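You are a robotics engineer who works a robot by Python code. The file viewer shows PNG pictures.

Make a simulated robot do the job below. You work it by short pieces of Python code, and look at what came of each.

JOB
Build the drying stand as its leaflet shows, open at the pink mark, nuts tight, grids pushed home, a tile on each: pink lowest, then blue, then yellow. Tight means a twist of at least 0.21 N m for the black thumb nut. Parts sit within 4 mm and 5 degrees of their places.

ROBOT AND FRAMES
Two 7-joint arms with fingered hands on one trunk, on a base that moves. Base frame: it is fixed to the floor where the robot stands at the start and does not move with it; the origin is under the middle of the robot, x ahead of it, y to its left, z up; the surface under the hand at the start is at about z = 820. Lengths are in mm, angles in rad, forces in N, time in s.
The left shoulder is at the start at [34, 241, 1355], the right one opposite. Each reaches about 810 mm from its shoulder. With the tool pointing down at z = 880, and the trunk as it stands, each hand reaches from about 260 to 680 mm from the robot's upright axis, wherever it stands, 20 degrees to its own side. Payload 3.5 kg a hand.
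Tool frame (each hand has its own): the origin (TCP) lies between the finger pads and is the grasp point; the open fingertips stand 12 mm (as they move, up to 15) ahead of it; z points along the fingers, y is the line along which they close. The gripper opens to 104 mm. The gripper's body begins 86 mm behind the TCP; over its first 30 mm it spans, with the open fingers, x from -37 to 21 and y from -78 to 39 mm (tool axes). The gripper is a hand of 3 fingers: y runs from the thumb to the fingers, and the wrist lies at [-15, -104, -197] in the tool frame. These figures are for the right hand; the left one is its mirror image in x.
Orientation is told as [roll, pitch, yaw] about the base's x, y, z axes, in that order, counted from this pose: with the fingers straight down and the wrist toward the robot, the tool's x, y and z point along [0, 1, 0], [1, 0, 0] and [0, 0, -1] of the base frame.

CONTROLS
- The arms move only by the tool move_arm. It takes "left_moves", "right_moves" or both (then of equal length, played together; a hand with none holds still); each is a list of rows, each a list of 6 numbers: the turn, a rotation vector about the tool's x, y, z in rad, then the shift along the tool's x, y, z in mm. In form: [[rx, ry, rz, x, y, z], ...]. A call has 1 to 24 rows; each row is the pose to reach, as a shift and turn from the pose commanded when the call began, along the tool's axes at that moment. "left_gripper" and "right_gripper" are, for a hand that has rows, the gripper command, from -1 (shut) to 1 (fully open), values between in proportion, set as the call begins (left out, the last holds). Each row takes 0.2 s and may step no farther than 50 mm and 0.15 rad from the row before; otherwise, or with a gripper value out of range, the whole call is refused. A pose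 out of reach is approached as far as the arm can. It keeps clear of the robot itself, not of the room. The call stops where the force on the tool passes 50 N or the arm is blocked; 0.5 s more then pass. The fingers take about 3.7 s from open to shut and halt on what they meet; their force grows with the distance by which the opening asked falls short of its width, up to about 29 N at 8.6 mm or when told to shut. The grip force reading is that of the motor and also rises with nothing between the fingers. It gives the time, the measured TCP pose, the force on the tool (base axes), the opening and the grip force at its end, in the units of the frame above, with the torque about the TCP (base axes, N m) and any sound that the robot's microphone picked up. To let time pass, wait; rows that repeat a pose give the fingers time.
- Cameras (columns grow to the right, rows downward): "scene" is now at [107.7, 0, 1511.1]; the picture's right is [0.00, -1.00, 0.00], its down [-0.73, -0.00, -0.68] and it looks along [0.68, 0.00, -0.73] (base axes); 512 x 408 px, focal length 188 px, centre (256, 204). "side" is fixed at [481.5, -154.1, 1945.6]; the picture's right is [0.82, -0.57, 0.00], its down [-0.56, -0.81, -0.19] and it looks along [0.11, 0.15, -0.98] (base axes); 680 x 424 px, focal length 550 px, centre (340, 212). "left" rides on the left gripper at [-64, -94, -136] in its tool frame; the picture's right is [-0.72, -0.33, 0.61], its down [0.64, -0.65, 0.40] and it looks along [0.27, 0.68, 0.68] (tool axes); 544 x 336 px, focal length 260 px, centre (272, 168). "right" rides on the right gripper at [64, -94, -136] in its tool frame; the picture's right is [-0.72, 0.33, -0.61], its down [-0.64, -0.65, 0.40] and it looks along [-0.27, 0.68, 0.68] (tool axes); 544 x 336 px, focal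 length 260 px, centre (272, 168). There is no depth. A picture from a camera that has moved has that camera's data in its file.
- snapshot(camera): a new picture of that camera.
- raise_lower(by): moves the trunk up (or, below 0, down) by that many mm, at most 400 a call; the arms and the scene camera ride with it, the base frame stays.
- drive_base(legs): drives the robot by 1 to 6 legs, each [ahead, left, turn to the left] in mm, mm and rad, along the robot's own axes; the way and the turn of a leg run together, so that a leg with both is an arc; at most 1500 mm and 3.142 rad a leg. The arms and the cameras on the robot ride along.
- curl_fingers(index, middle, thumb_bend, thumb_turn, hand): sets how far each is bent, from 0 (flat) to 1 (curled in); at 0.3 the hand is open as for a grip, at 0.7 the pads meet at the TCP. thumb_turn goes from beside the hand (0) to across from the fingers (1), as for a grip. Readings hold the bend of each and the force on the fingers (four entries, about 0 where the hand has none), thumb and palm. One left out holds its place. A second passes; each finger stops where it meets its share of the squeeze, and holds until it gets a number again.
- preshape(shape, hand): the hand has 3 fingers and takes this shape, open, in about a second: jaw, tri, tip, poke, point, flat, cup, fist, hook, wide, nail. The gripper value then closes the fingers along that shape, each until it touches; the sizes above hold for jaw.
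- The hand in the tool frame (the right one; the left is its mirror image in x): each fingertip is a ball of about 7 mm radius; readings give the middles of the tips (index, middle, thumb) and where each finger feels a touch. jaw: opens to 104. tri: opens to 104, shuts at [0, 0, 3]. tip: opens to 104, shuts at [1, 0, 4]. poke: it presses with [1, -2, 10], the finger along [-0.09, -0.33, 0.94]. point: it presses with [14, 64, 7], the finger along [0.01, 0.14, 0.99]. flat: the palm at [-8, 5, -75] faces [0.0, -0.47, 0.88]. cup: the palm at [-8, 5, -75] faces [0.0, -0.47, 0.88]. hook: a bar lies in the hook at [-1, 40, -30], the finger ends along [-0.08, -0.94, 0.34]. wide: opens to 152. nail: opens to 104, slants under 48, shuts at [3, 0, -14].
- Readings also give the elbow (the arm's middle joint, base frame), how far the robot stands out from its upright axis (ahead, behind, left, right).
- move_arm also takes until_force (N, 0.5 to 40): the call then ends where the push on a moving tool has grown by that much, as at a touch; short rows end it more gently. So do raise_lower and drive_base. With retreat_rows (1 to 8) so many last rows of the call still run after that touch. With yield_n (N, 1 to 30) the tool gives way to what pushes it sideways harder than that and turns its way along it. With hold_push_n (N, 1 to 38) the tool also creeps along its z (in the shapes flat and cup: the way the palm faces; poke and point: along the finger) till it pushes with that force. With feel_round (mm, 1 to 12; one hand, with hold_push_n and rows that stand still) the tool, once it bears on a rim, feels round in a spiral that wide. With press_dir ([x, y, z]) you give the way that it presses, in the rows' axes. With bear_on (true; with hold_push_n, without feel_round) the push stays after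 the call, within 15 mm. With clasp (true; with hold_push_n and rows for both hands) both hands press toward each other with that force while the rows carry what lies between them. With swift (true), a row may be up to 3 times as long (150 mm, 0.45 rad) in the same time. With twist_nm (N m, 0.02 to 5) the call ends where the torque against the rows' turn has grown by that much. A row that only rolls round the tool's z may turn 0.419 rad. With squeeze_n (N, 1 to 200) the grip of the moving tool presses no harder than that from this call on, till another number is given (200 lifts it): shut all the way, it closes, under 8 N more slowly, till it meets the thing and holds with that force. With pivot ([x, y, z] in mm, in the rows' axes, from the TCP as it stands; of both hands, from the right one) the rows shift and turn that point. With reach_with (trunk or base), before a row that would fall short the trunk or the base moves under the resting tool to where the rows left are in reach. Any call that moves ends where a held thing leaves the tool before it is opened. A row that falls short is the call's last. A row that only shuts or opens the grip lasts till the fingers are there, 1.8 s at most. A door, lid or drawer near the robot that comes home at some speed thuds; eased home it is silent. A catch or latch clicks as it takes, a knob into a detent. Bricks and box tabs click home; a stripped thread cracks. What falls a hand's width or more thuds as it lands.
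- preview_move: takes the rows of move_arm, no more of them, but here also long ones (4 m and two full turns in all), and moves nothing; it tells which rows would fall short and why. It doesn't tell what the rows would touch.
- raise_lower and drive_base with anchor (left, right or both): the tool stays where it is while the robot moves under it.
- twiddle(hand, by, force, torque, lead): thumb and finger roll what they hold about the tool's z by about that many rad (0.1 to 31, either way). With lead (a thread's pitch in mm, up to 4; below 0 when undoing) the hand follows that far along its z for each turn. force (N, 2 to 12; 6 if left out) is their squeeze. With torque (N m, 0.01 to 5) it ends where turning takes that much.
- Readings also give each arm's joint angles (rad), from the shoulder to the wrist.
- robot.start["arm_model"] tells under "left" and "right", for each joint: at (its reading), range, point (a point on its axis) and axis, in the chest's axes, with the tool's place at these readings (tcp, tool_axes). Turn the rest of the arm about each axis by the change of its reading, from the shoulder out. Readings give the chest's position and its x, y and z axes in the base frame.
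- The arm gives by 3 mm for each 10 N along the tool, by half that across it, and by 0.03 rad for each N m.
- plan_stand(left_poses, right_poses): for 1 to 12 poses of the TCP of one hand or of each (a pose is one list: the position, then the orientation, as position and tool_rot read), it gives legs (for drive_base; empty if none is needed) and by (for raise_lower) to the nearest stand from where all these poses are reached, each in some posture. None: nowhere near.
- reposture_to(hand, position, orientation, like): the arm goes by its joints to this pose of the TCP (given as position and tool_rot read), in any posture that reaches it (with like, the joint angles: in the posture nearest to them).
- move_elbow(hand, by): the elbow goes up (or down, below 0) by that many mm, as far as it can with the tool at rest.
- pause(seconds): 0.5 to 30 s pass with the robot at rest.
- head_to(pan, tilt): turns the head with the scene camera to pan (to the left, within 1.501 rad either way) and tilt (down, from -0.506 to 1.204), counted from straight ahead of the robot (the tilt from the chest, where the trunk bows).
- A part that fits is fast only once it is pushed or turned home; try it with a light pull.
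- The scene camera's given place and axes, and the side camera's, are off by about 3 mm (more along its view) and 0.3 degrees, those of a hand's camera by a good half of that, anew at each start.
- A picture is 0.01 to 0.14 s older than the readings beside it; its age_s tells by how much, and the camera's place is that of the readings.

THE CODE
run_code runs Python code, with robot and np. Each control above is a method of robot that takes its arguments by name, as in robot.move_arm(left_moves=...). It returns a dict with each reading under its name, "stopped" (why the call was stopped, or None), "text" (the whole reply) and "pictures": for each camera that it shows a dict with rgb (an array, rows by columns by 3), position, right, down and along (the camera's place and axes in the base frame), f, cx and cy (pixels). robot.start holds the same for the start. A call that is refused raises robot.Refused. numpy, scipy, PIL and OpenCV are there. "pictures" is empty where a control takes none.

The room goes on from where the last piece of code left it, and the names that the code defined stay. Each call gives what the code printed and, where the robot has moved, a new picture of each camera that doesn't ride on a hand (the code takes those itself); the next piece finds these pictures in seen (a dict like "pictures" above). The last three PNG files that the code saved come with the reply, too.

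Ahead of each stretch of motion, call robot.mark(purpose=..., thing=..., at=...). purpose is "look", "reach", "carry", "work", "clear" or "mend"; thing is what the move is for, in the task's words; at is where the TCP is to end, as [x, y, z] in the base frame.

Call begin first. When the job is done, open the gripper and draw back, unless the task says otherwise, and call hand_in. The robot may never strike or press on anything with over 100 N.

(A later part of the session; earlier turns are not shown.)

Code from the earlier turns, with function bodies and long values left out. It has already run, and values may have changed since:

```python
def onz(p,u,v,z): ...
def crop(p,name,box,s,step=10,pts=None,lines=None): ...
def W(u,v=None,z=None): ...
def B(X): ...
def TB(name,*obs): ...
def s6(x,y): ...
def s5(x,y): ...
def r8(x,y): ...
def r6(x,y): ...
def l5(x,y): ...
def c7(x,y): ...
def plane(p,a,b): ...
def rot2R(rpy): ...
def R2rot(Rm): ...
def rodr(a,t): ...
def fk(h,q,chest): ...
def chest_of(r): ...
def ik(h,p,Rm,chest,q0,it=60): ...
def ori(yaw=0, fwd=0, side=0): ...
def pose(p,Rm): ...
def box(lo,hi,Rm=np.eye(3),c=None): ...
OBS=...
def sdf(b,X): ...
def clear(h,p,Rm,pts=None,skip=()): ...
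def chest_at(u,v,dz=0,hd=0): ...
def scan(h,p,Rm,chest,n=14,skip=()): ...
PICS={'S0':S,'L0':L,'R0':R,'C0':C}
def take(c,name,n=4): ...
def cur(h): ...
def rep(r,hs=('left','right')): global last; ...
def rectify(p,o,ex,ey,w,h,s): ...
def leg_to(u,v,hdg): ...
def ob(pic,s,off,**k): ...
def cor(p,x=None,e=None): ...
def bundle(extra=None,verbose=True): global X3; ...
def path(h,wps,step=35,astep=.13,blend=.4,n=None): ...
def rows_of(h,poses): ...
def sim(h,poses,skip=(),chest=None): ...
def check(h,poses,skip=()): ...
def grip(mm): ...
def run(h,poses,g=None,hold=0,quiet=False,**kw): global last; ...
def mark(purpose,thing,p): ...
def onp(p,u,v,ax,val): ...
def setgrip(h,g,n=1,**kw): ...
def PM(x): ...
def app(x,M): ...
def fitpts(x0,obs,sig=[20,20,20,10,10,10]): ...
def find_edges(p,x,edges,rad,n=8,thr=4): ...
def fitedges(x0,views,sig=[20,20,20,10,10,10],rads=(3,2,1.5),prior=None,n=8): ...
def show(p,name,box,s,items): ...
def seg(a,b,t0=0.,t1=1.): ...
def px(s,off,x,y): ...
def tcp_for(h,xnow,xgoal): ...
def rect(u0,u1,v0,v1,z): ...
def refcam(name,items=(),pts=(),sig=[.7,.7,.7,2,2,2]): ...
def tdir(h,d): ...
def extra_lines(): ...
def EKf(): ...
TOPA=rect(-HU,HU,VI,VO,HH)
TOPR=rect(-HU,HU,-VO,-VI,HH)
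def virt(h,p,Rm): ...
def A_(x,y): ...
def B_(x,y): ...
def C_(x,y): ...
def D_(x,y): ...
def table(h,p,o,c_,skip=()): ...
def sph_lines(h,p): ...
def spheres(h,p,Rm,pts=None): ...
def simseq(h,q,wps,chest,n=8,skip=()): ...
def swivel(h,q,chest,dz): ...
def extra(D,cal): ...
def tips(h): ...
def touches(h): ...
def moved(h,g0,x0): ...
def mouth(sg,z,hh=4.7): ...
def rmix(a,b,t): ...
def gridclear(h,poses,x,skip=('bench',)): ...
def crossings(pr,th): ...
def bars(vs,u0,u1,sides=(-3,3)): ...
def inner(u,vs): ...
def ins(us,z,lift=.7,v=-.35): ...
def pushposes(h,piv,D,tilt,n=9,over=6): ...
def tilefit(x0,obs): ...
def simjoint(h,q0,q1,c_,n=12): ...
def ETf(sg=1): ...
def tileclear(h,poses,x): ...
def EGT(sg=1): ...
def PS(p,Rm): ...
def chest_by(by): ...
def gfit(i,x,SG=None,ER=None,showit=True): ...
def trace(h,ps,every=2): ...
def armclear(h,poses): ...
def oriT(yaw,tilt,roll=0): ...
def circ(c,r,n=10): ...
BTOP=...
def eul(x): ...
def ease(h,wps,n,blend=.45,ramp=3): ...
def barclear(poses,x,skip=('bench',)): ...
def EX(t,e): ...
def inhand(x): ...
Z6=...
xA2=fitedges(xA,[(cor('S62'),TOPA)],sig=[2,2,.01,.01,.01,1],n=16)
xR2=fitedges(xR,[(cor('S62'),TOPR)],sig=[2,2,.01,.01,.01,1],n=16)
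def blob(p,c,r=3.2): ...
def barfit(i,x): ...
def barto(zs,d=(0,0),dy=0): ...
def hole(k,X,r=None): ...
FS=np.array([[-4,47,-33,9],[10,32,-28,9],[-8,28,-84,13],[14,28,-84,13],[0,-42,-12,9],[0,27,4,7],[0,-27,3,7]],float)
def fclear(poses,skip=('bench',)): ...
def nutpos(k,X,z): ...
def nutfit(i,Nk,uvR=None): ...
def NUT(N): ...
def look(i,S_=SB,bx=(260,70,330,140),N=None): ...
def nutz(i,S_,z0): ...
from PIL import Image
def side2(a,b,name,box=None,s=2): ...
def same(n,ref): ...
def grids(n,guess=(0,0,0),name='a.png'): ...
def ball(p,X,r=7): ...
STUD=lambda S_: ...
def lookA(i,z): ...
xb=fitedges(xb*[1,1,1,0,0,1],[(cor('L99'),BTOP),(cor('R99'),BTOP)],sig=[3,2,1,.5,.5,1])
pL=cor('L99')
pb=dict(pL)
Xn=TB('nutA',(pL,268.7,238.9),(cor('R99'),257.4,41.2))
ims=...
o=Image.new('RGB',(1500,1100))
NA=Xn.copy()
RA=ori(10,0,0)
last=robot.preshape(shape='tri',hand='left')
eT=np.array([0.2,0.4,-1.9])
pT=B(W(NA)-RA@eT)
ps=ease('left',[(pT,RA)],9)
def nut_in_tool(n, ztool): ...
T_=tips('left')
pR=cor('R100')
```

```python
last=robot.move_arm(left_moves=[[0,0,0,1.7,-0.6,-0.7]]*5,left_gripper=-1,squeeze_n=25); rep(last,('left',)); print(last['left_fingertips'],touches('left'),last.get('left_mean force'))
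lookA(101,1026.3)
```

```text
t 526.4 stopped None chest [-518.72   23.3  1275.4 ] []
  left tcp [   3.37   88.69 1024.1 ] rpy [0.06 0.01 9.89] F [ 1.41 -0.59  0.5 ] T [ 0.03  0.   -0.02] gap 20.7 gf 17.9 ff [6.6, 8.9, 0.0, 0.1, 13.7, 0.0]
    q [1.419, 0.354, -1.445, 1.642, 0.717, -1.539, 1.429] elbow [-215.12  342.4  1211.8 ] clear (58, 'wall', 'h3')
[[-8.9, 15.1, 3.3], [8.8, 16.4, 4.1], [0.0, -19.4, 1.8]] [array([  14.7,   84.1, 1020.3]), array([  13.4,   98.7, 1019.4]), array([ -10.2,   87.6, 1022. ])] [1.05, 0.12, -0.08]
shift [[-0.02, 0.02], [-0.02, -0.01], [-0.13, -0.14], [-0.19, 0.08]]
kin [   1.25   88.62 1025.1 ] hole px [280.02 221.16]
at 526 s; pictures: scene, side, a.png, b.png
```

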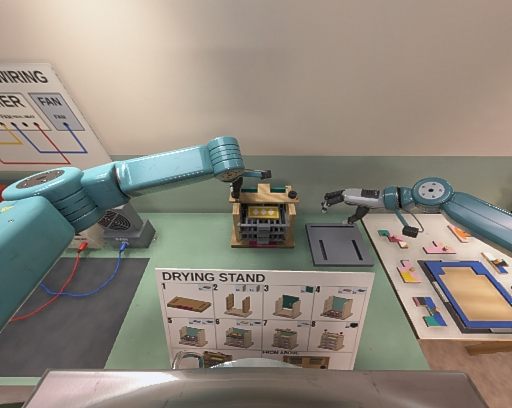

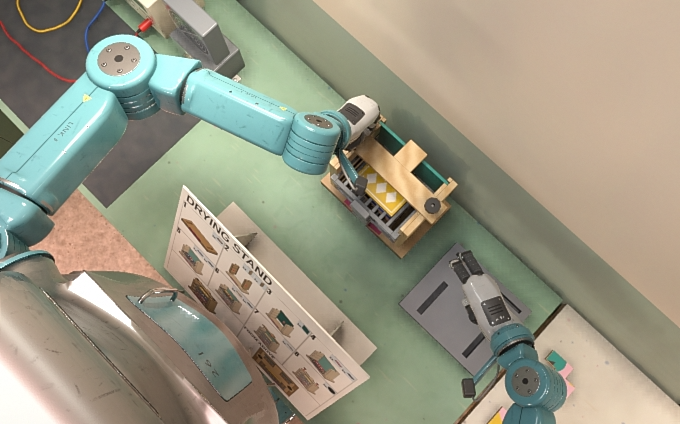

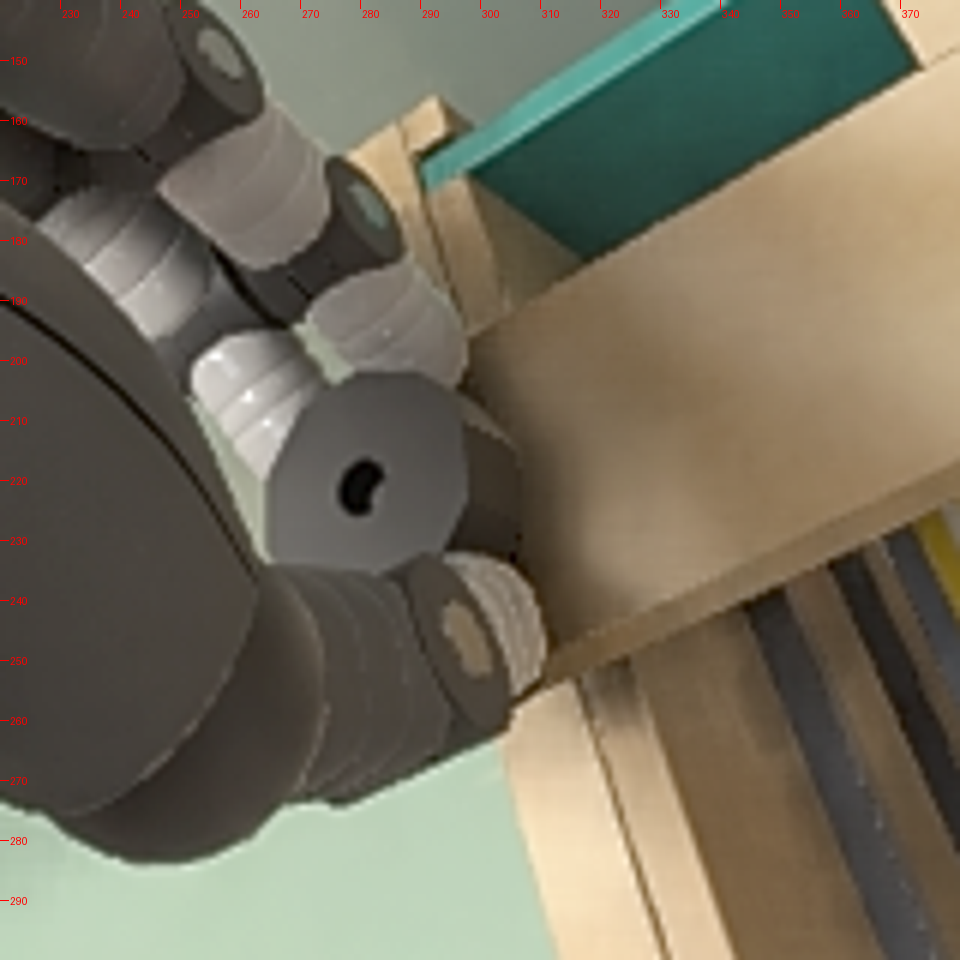

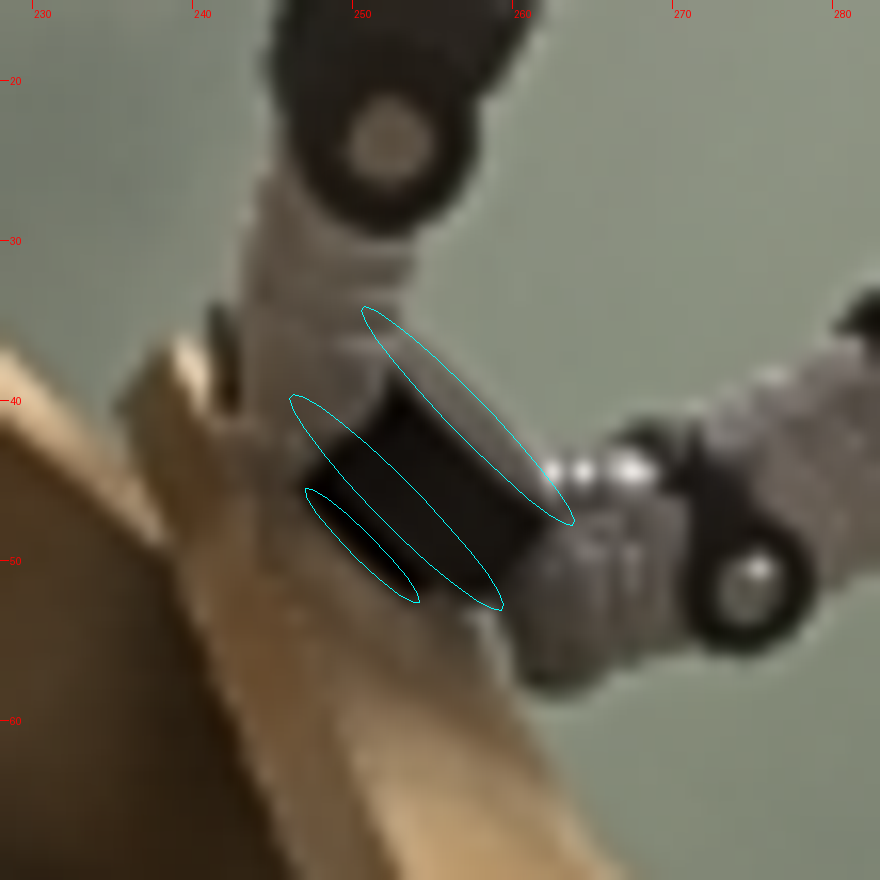

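```python
mark('work','black thumb nut',B(cur('left')[0]))
last=robot.move_arm(left_moves=[[0,0,.035*(i+1),0,0,0] for i in range(18)],pivot=[0.6,-0.3,0],twist_nm=0.28); rep(last,('left',)); print(last['left_fingertips'],touches('left'),last['text'][-200:])
lookA(102,1026.3)
```

```text
t 532.5 stopped stopped in row 18 (left hand): the torque grew by the amount asked; the commanded pose is now the measured one chest [-518.68   24.01 1277.5 ] []
  left tcp [   1.04   88.23 1024.7 ] rpy [  0.37  -0.15 -22.54] F [-0.18 -0.88  0.3 ] T [-0.01 -0.07  0.23] gap 17.6 gf 24.9 ff [8.7, 17.7, 0.0, 0.0, 25.7, 0.1]
    q [1.422, 0.501, -1.442, 1.676, 0.899, -1.159, 0.853] elbow [-226.97  385.33 1219.2 ] clear (57, 'wall', 'h3')
[[-9.8, 13.9, 4.4], [8.8, 16.4, 4.1], [-1.1, -18.6, 2.6]] [array([   9.2,   79.2, 1020.2]), array([  14.9,   90.1, 1020.3]), array([ -11.7,   94.7, 1023. ])] -0.0775], [-0.1967, 0.9805, 0.0001], [0.076, 0.0151, 0.997]]
head pan, tilt: [0.0, 0.822]
stopped in row 18 (left hand): the torque grew by the amount asked; the commanded pose is now the measured one
shift [[0.03, -0.07], [0.19, -0.13], [-0.07, -0.01], [0.0, -0.04]]
kin [  -0.79   89.31 1025.7 ] hole px [279.12 221.31]
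at 532 s; pictures: scene, side, a.png, b.png
```

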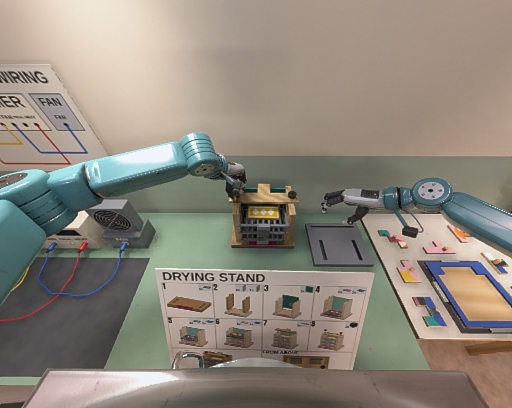

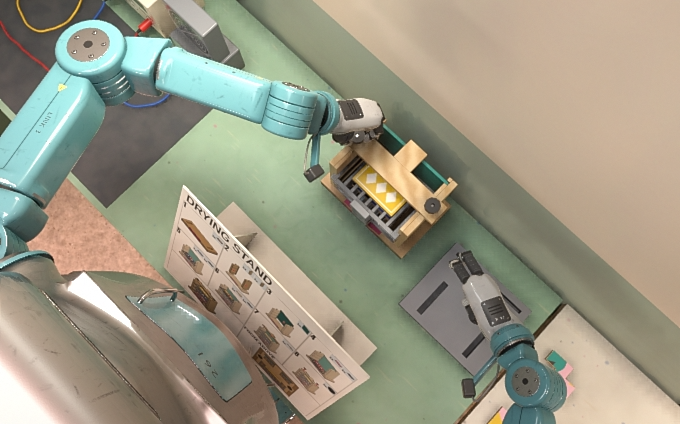

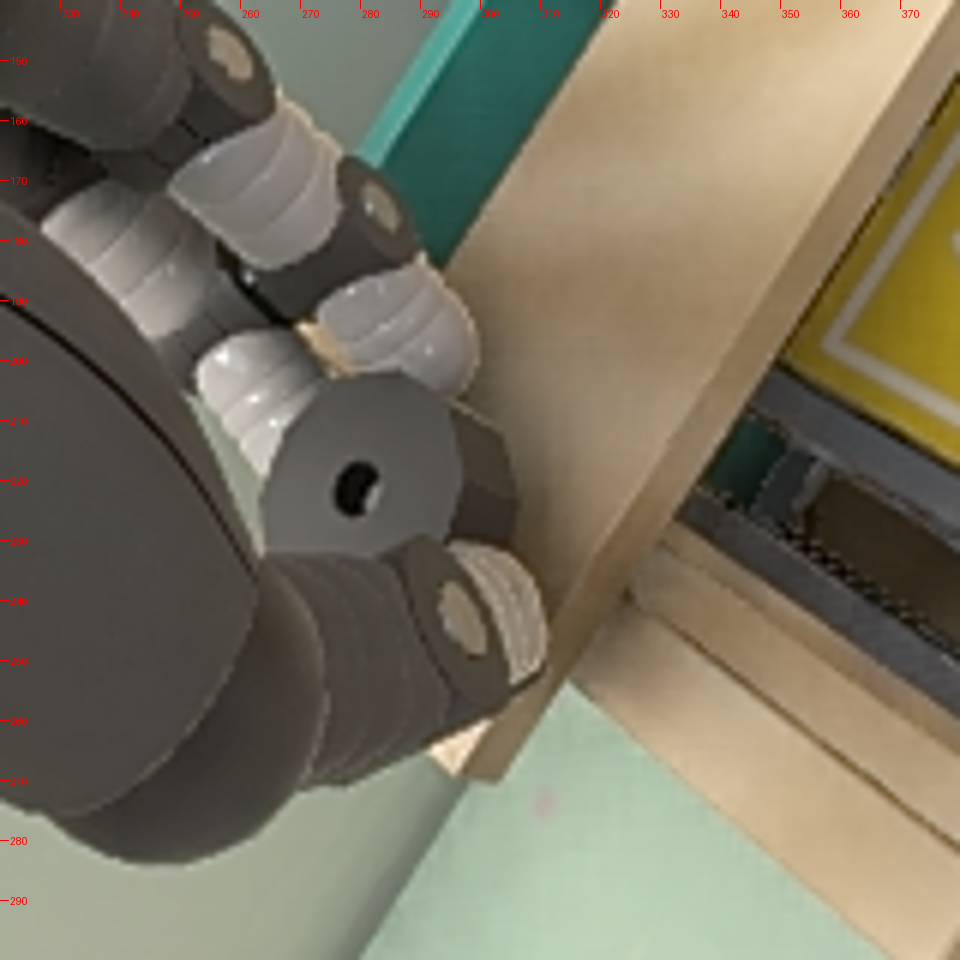

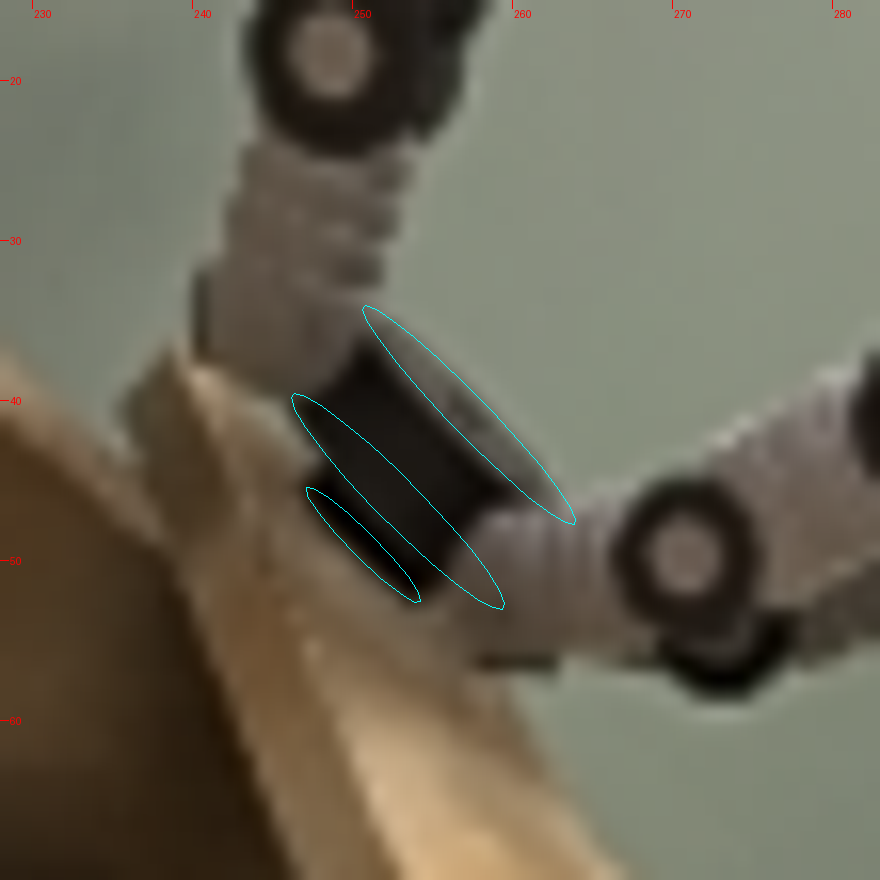

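```python
r=robot.snapshot(camera='left'); print([k for k in r.keys()][:12])
last=robot.move_arm(left_moves=[[0,0,a,0,0,0] for a in (.03,.06,.09,.11)],pivot=[0.8,-0.3,0],twist_nm=0.15); rep(last,('left',)); print(last['left_fingertips'],last['text'][-100:])
lookA(103,1026.3)
side2('L102','L103','c.png',(255,195,315,250),14)
```

```text
['stopped', 'text', 'taken', 'pictures']
t 533.7 stopped None chest [-518.64   24.2  1277.5 ] []
  left tcp [   0.84   88.27 1024.7 ] rpy [  0.48  -0.07 -28.73] F [-0.98  0.71 -0.4 ] T [ 0.01 -0.02  0.29] gap 17.5 gf 25.3 ff [9.8, 18.7, 0.1, 0.0, 26.2, 0.0]
    q [1.422, 0.517, -1.438, 1.658, 0.967, -1.1, 0.712] elbow [-230.69  389.74 1217.4 ] clear (57, 'wall', 'h3')
[[-8.7, 13.7, 4.5], [8.8, 16.4, 4.1], [-1.1, -18.6, 2.6]] 9775, 0.1961, -0.0775], [-0.1967, 0.9805, 0.0], [0.076, 0.0153, 0.997]]
head pan, tilt: [0.0, 0.822]
shift [[0.01, -0.1], [0.16, 0.1], [0.05, -0.11], [-0.15, 0.12]]
kin [  -0.85   89.54 1025.71] hole px [279.16 221.3 ]
at 534 s; pictures: scene, side, a.png, b.png, c.png
```

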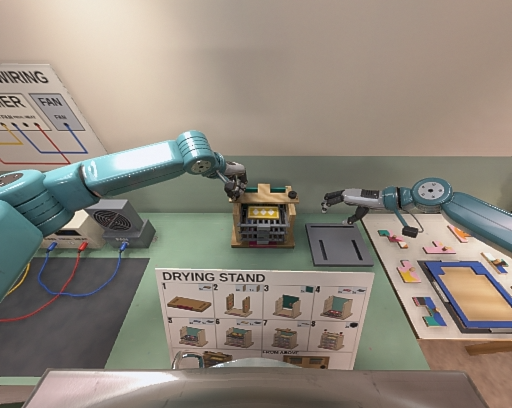

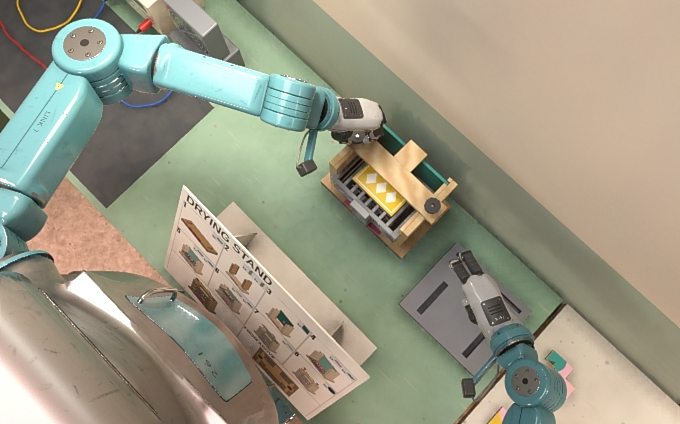

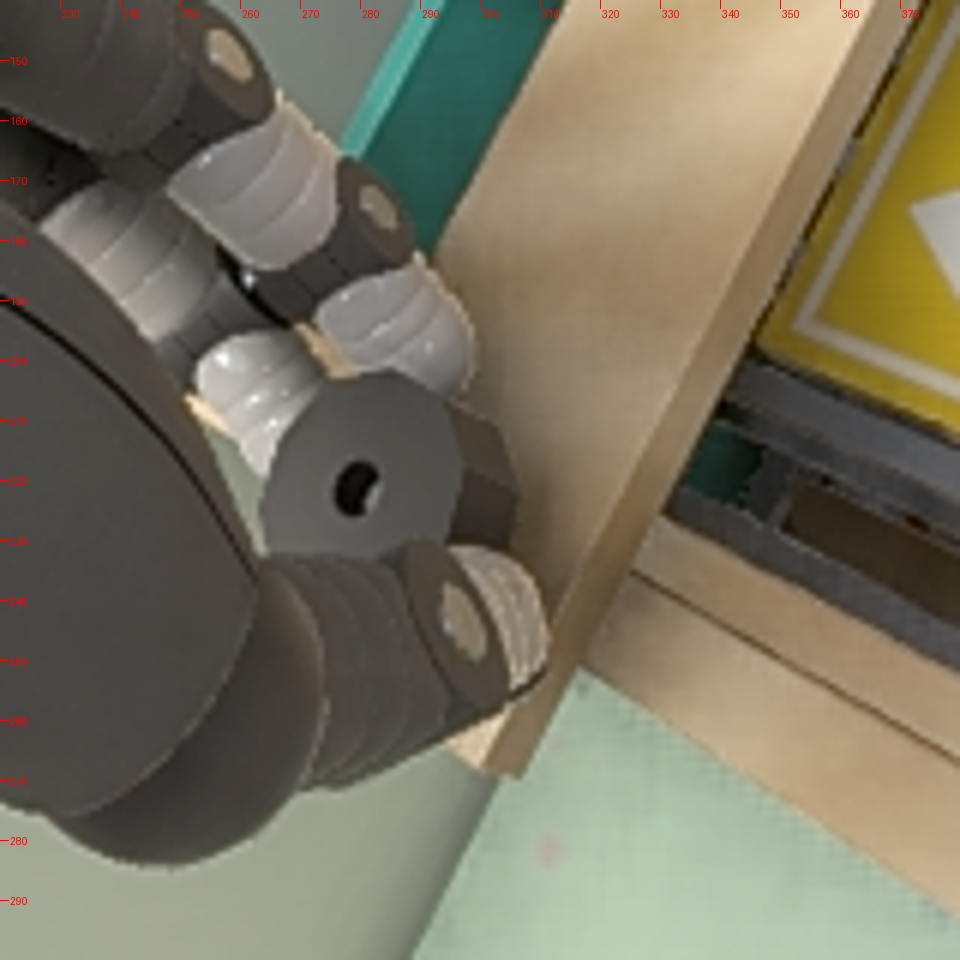

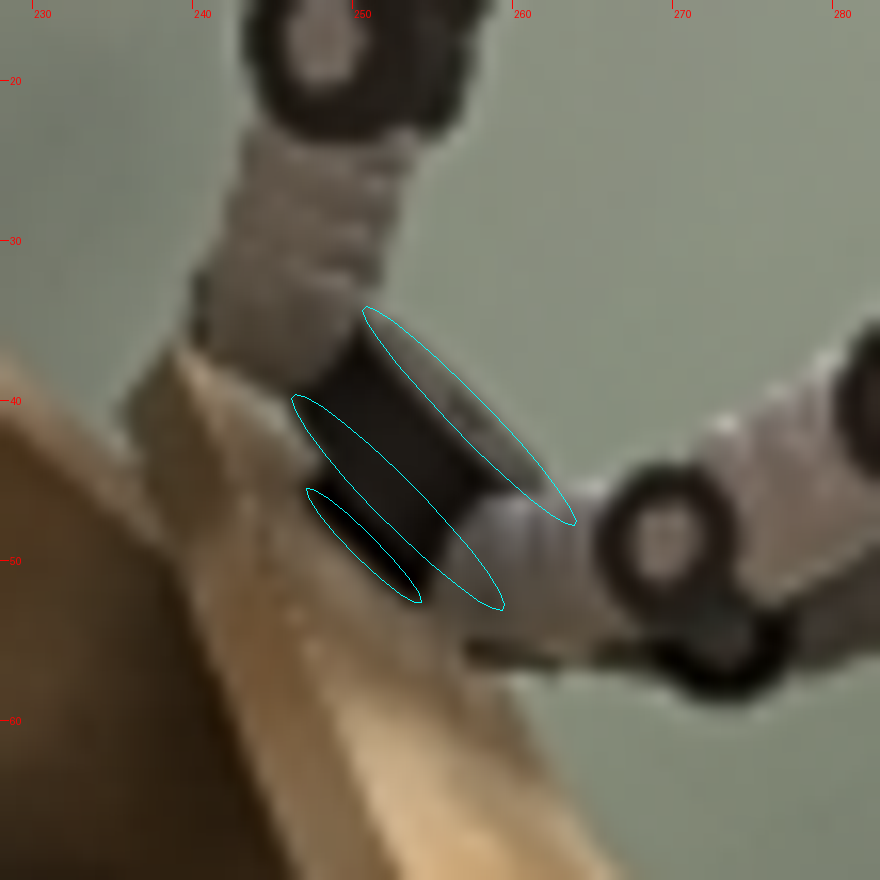

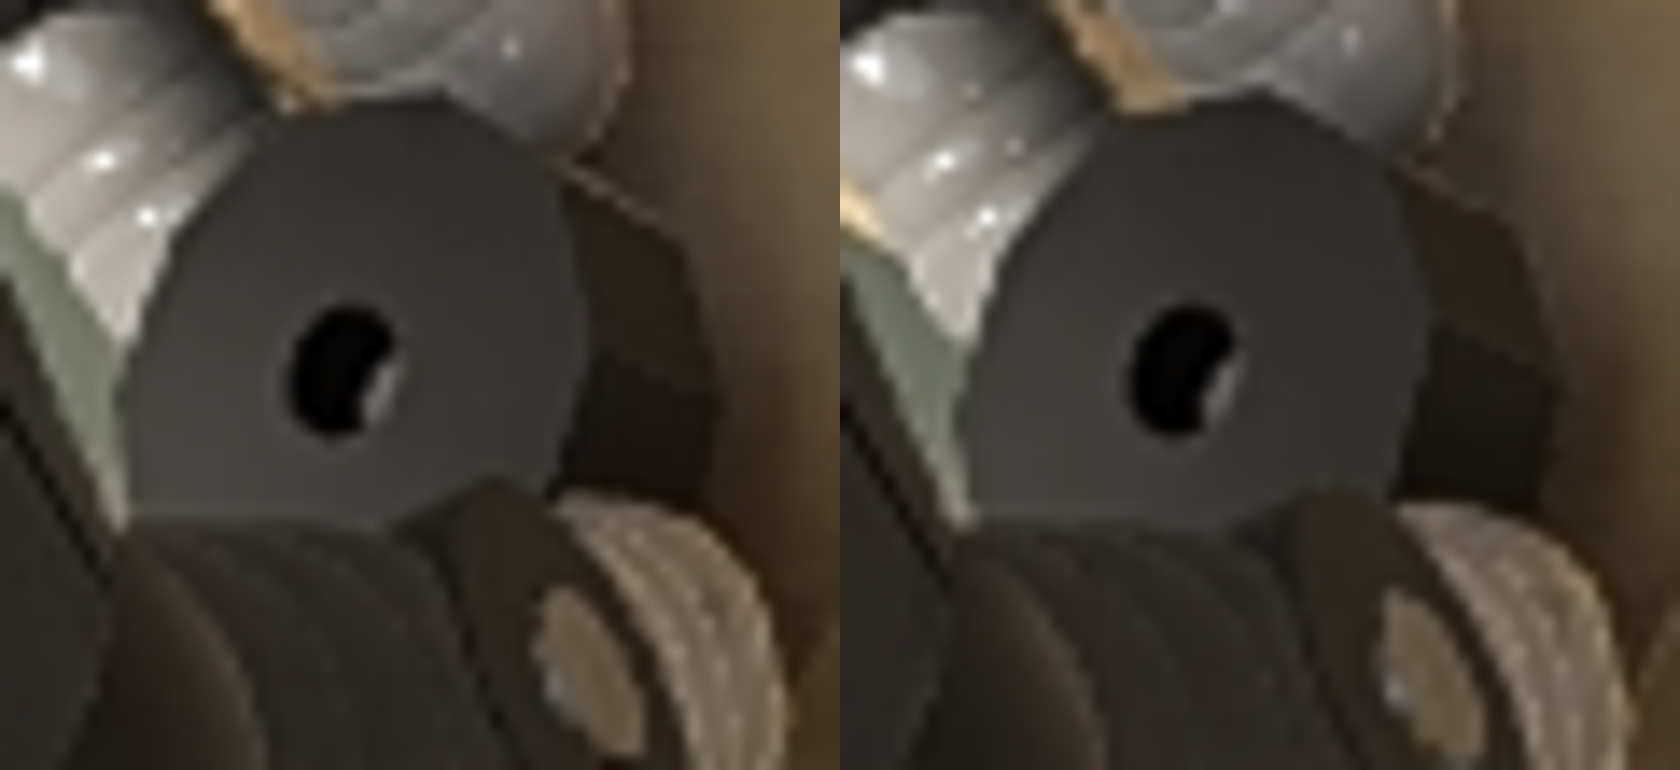

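```python
P_,R_=cur('left'); NAr=B(P_+R_@np.array([0.8,-0.3,-2.2])); NB=np.array([1.8,-90.5,1026.1])
RBn=ori(-22,0,0); pB=B(W(NAr+NB-NA)-RBn@np.array([0.3,-0.3,-2.0])); print(pB)
mark('clear','black thumb nut',B(P_)+[0,0,25])
last=robot.move_arm(left_moves=[[0,0,0,0,0,0]],left_gripper=grip(37)); rep(last,('left',)); print(last['left_fingertips'])
d=B(cur('left')[0])-B(P_); pB=pB+d
ps=ease('left',[(B(cur('left')[0])+[0,0,32],R_),(pB+[0,0,32],RBn),(pB,RBn)],13,blend=.4); check('left',ps,skip=('studA','studB','bar')); armclear('left',ps)
print(np.array([B(p) for p,_ in ps]).round(1))
```

```text
[  -0.22  -91.22 1024.69]
t 535.0 stopped None chest [-518.56   24.08 1277.5 ] []
  left tcp [   0.82   88.18 1024.7 ] rpy [  0.43  -0.05 -29.24] F [ 0.96 -0.29  0.  ] T [-0.01 -0.01  0.  ] gap 38.0 gf 0.1 ff [0.0, 0.0, 0.0, 0.0, 0.0, 0.1]
    q [1.422, 0.517, -1.436, 1.655, 0.974, -1.096, 0.7] elbow [-230.69  389.74 1217.4 ] clear (57, 'wall', 'h3')
[[-9.2, 24.4, 4.0], [8.9, 26.0, 2.5], [0.1, -26.7, 2.8]]
left rows 13 worst (57, 'wall', 'h3', 0) ikerr 0.0 q [ 1.46 -0.06 -1.49  1.2   0.84 -1.19  0.97] elbow [-204.57  217.7  1222.26]
preview: every row is in reach
left fingertips at the last pose, as now bent (base frame): [[740.0, -103.0, 1021.0], [744.0, -85.0, 1022.0], [690.0, -84.0, 1022.0]]
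arm clear (111, 'thumb', 'h3', 12)
[[   0.8   88.2 1027.8]
 [   0.8   88.2 1040.2]
 [   0.8   79.6 1056.2]
 [   0.6   56.5 1056.7]
 [   0.5   33.2 1056.7]
 [   0.4   10.  1056.7]
 [   0.2  -13.2 1056.7]
 [   0.1  -36.4 1056.7]
 [  -0.1  -59.6 1056.7]
 [  -0.2  -82.8 1056.2]
 [  -0.2  -91.3 1040.2]
 [  -0.2  -91.3 1027.8]
 [  -0.2  -91.3 1024.7]]
at 535 s; pictures: scene, side
```

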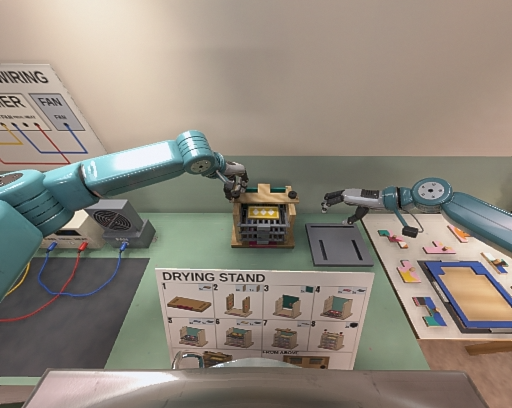

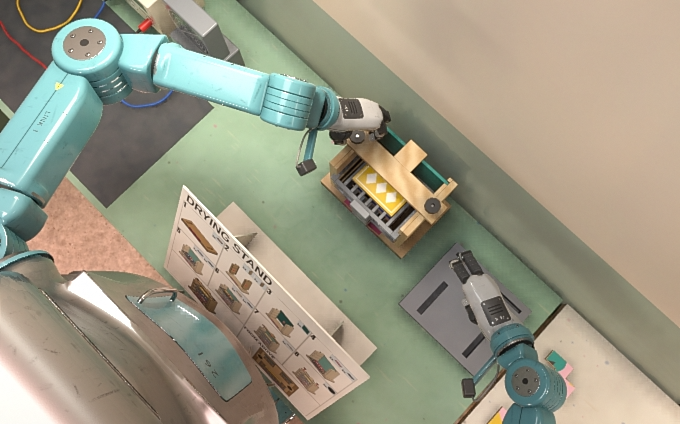

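```python
mark('reach','black thumb nut',pB)
run('left',ps)
look(104,N=NB); print(hole('L104',NB)[1:])
T_=tips('left'); pR=cor('R104'); crop(pR,'b.png',(260,70,330,140),14,10,lines=sum([ball(pR,t) for t in T_],[]))
```

```text
t 537.9 stopped None chest [-518.66   24.1  1277.8 ] []
  left tcp [   1.12  -90.21 1024.7 ] rpy [ -0.16   0.06 -22.08] F [-0.14  0.33 -1.  ] T [-0.03 -0.03 -0.01] gap 38.3 gf 0.2 ff [0.0, 0.0, 0.0, 0.1, 0.1, 0.0]
    q [1.503, -0.059, -1.552, 1.199, 0.897, -1.148, 0.995] elbow [-204.23  221.35 1233.5 ] clear (57, 'wall', 'h3')
shift [[0.01, 0.03], [0.08, 0.11], [-0.12, 0.08], [-0.16, 0.05]]
(np.float64(278.72782723376196), np.float64(221.20733047587652))
at 538 s; pictures: scene, side, a.png, b.png
```

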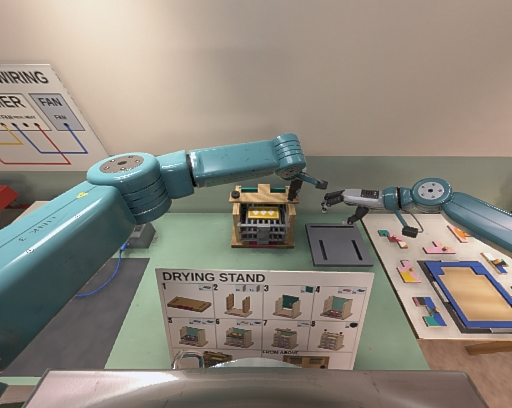

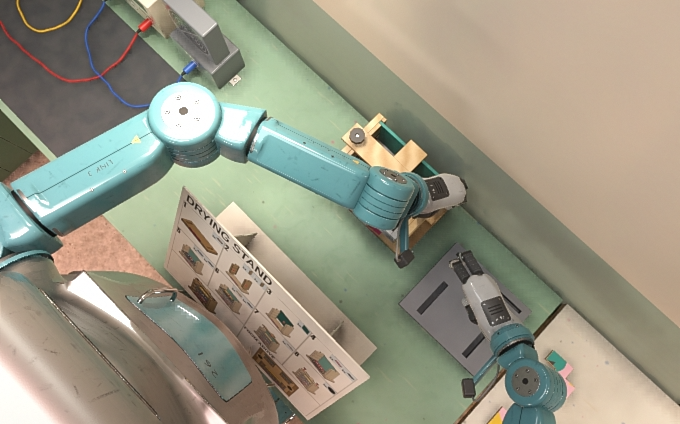

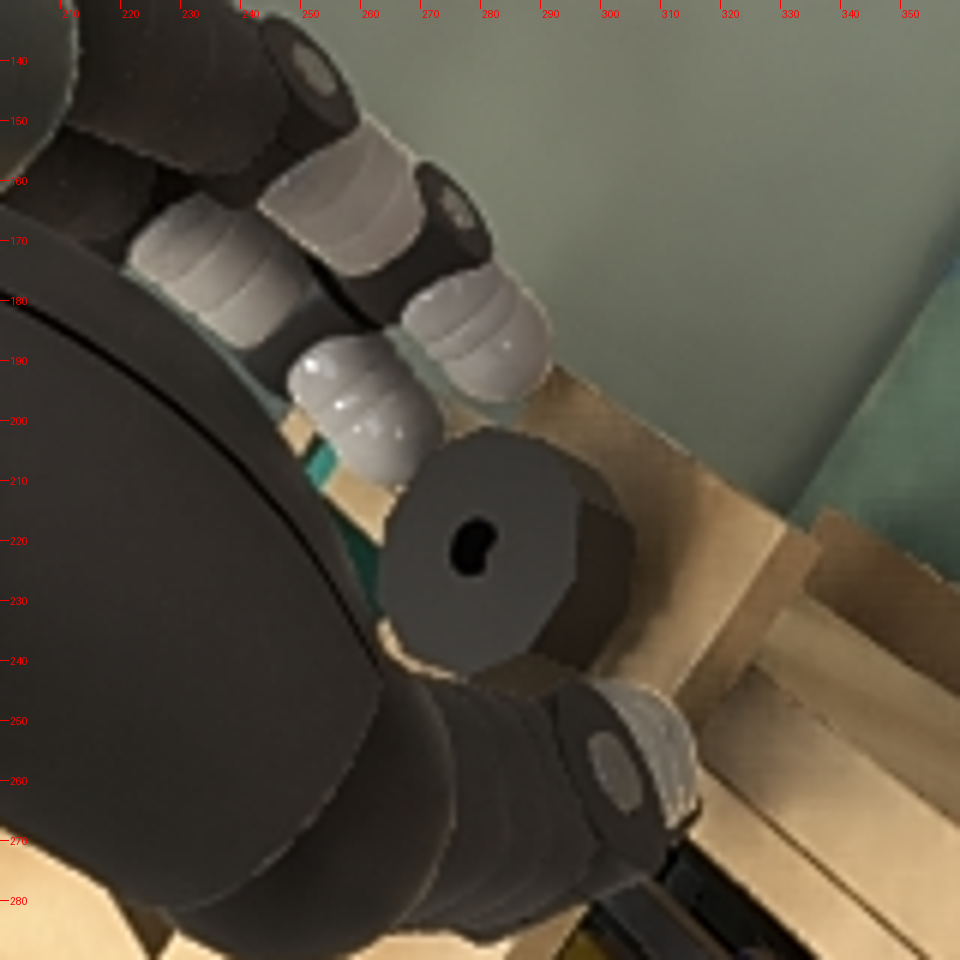

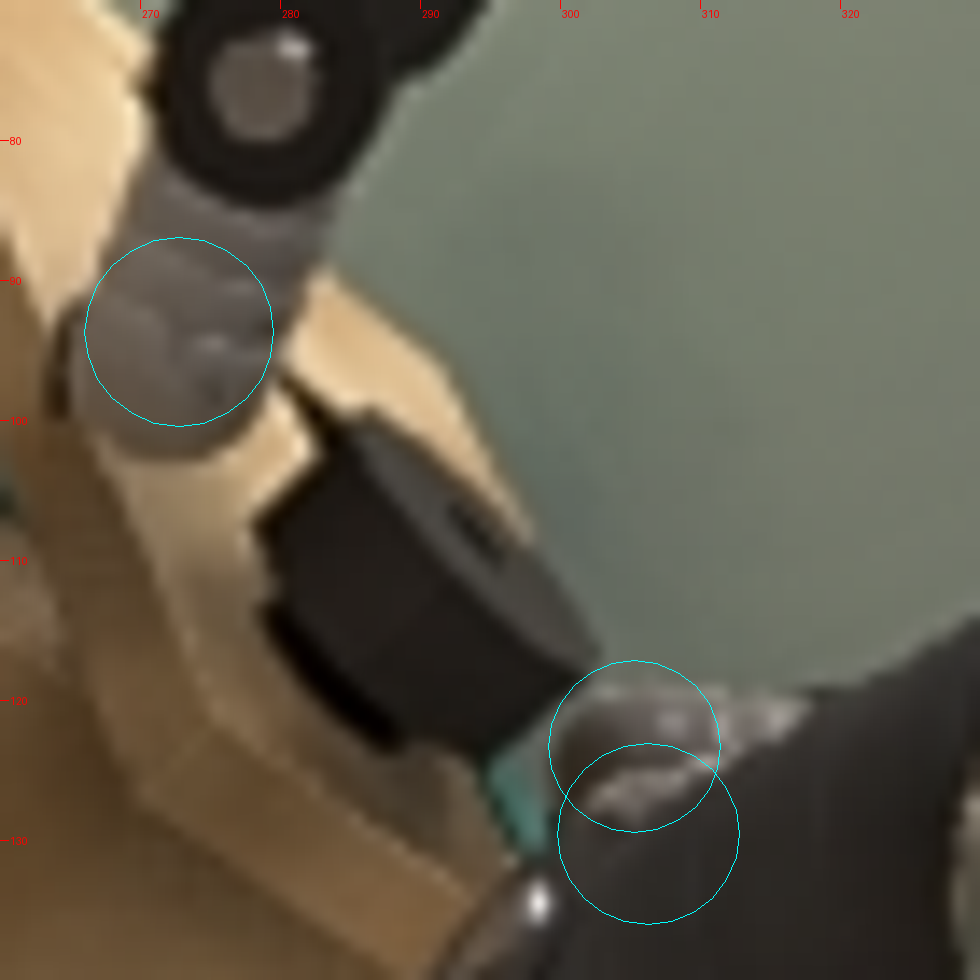

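```python
mark('work','black thumb nut',B(cur('left')[0]))
last=robot.move_arm(left_moves=[[0,0,0,0.5,0,-0.2]],left_gripper=-1,squeeze_n=27); rep(last,('left',)); print(last['left_fingertips'])
take('left','L105')
if min(last['left_finger forces'][0],last['left_finger forces'][1],last['left_finger forces'][4])>3:
    last=robot.move_arm(left_moves=[[0,0,.035*(i+1),0,0,0] for i in range(18)],pivot=[0.7,-0.3,0],twist_nm=0.31); rep(last,('left',)); print(last['left_fingertips'],last['text'][-160:])
look(106,N=NB)
side2('L105','L106','c.png',(255,195,315,250),14)
```

```text
t 539.6 stopped None chest [-518.78   24.02 1277.8 ] []
  left tcp [   0.81  -89.74 1025.2 ] rpy [ -0.16   0.06 -22.19] F [ 0.2  -1.06 -0.3 ] T [-0.01 -0.01  0.02] gap 19.1 gf 19.6 ff [7.3, 7.2, 0.1, 0.1, 14.8, 0.0]
    q [1.503, -0.056, -1.55, 1.204, 0.897, -1.148, 0.995] elbow [-203.99  216.91 1229.3 ] clear (57, 'wall', 'h3')
[[-9.2, 14.2, 4.4], [10.2, 16.9, 3.9], [-0.4, -18.6, 2.9]]
t 544.1 stopped stopped in row 13 (left hand): the torque grew by the amount asked; the commanded pose is now the measured one chest [-518.99   23.97 1277.9 ] []
  left tcp [  -0.8   -91.66 1023.6 ] rpy [ -0.32   0.16 -45.4 ] F [-3.39 -2.18 -0.1 ] T [ 0.01 -0.02  0.32] gap 16.4 gf 27.5 ff [7.2, 21.5, 0.0, 0.0, 29.4, 0.0]
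    q [1.473, 0.002, -1.491, 1.164, 1.124, -0.972, 0.44] elbow [-203.02  238.74 1225.5 ] clear (59, 'studB', 'thumb')
[[-8.2, 11.8, 2.5], [10.2, 16.9, 3.9], [-0.8, -17.6, 2.4]] 0756, 0.015, 0.997]]
head pan, tilt: [0.0, 0.822]
stopped in row 13 (left hand): the torque grew by the amount asked; the commanded pose is now the measured one
shift [[0.15, -0.1], [0.26, 0.1], [-0.11, 0.25], [0.06, 0.06]]
at 544 s; pictures: scene, side, a.png, b.png, c.png
```

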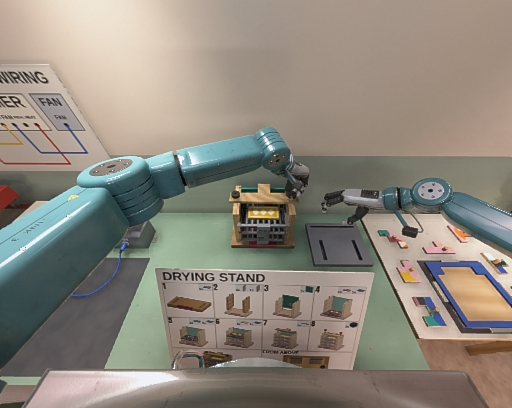

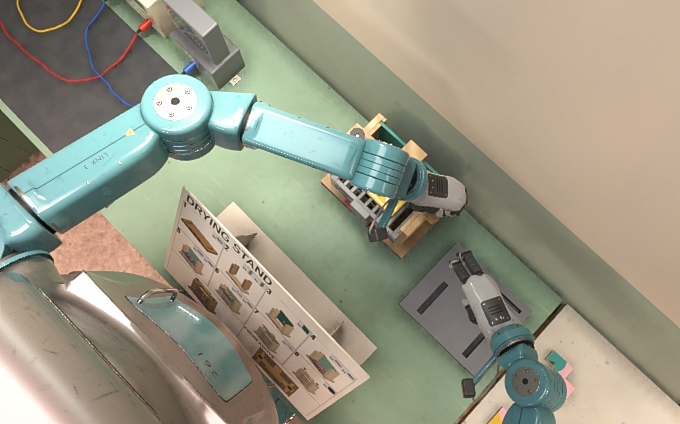

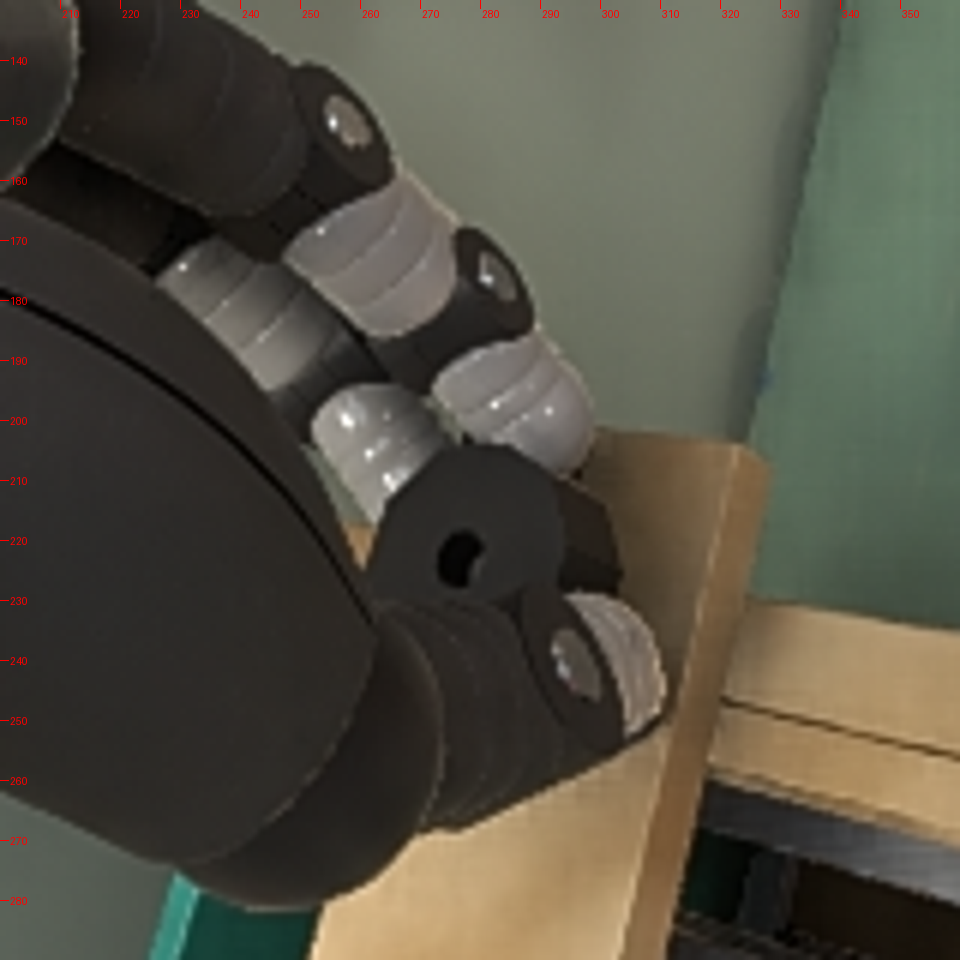

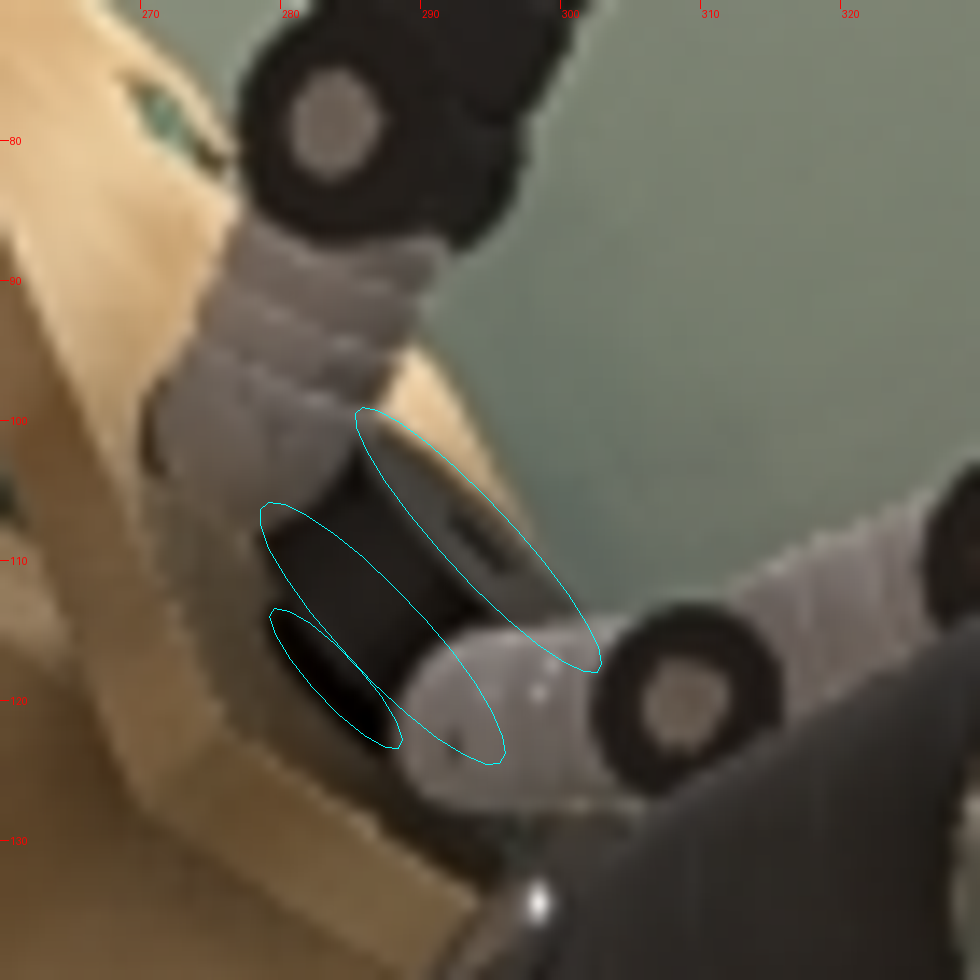

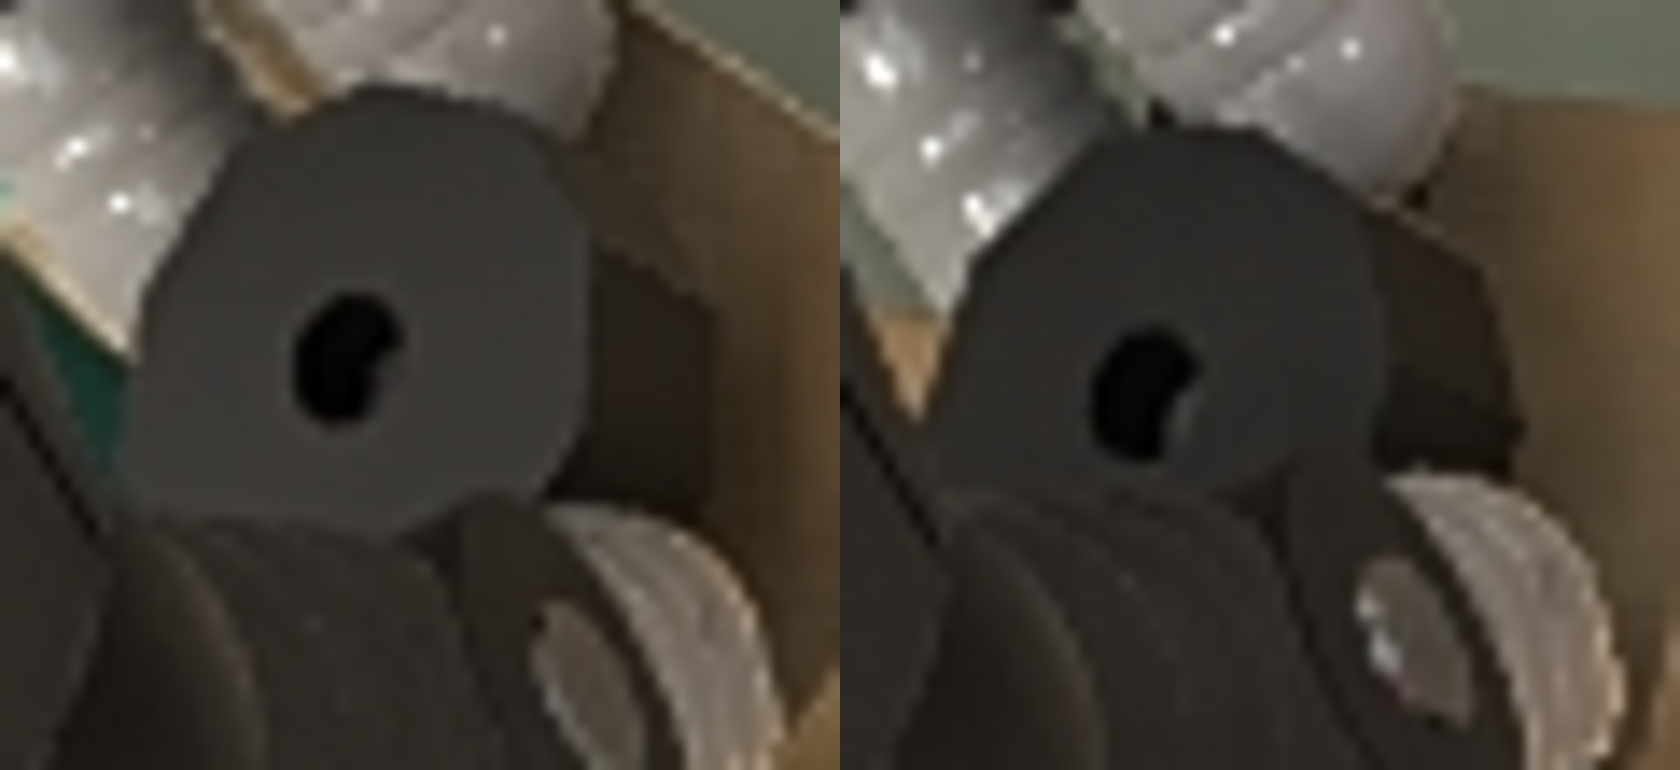

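```python
xs=grids('R106',(-2.5,-5.5,-11),'a.png')
print(FS); print({k:OBS[k] for k in('hand1','hand3','grid3','leaflet','gusL','gusL2','base')})
```

```text
edge fit [ 49.46  -0.58 859.92   0.05  -0.04   0.53] sd [0.4  0.37 0.61 0.12 0.11 0.49] n 30 rms 0.7
edge fit [ 45.82  -0.55 906.77   0.06  -0.05   0.11] sd [0.41 0.35 0.6  0.12 0.12 0.43] n 22 rms 0.3
edge fit [ 40.19  -0.52 954.69   0.1   -0.06   0.01] sd [0.35 0.34 0.43 0.16 0.12 0.34] n 30 rms 0.5
du [np.float64(-2.5), np.float64(-6.2), np.float64(-11.8)]
[[ -4.  47. -33.   9.]
 [ 10.  32. -28.   9.]
 [ -8.  28. -84.  13.]
 [ 14.  28. -84.  13.]
 [  0. -42. -12.   9.]
 [  0.  27.   4.   7.]
 [  0. -27.   3.   7.]]
{'hand1': (array([-69.,   0., 867.]), array([[1., 0., 0.],
       [0., 1., 0.],
       [0., 0., 1.]]), array([ 6., 20., 10.])), 'hand3': (array([-69.,   0., 963.]), array([[1., 0., 0.],
       [0., 1., 0.],
       [0., 0., 1.]]), array([ 6., 20., 10.])), 'grid3': (array([ -5.3 ,   0.  , 956.15]), array([[1., 0., 0.],
       [0., 1., 0.],
       [0., 0., 1.]]), array([57.3 , 83.  ,  3.15])), 'leaflet': (array([-347. ,    8. ,  956.5]), array([[ 0.49,  0.01, -0.87],
       [-0.01,  1.  ,  0.01],
       [ 0.87,  0.  ,  0.49]]), array([151., 212.,   2.])), 'gusL': (array([-331.,  132.,  890.]), array([[1., 0., 0.],
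       [0., 1., 0.],
       [0., 0., 1.]]), array([69.,  4., 70.])), 'gusL2': (array([-320.,  132.,  850.]), array([[1., 0., 0.],
       [0., 1., 0.],
       [0., 0., 1.]]), array([80.,  4., 30.])), 'base': (array([  0.,   0., 830.]), array([[1., 0., 0.],
       [0., 1., 0.],
       [0., 0., 1.]]), array([ 75., 115.,  10.]))}
at 544 s; pictures: a.png
```

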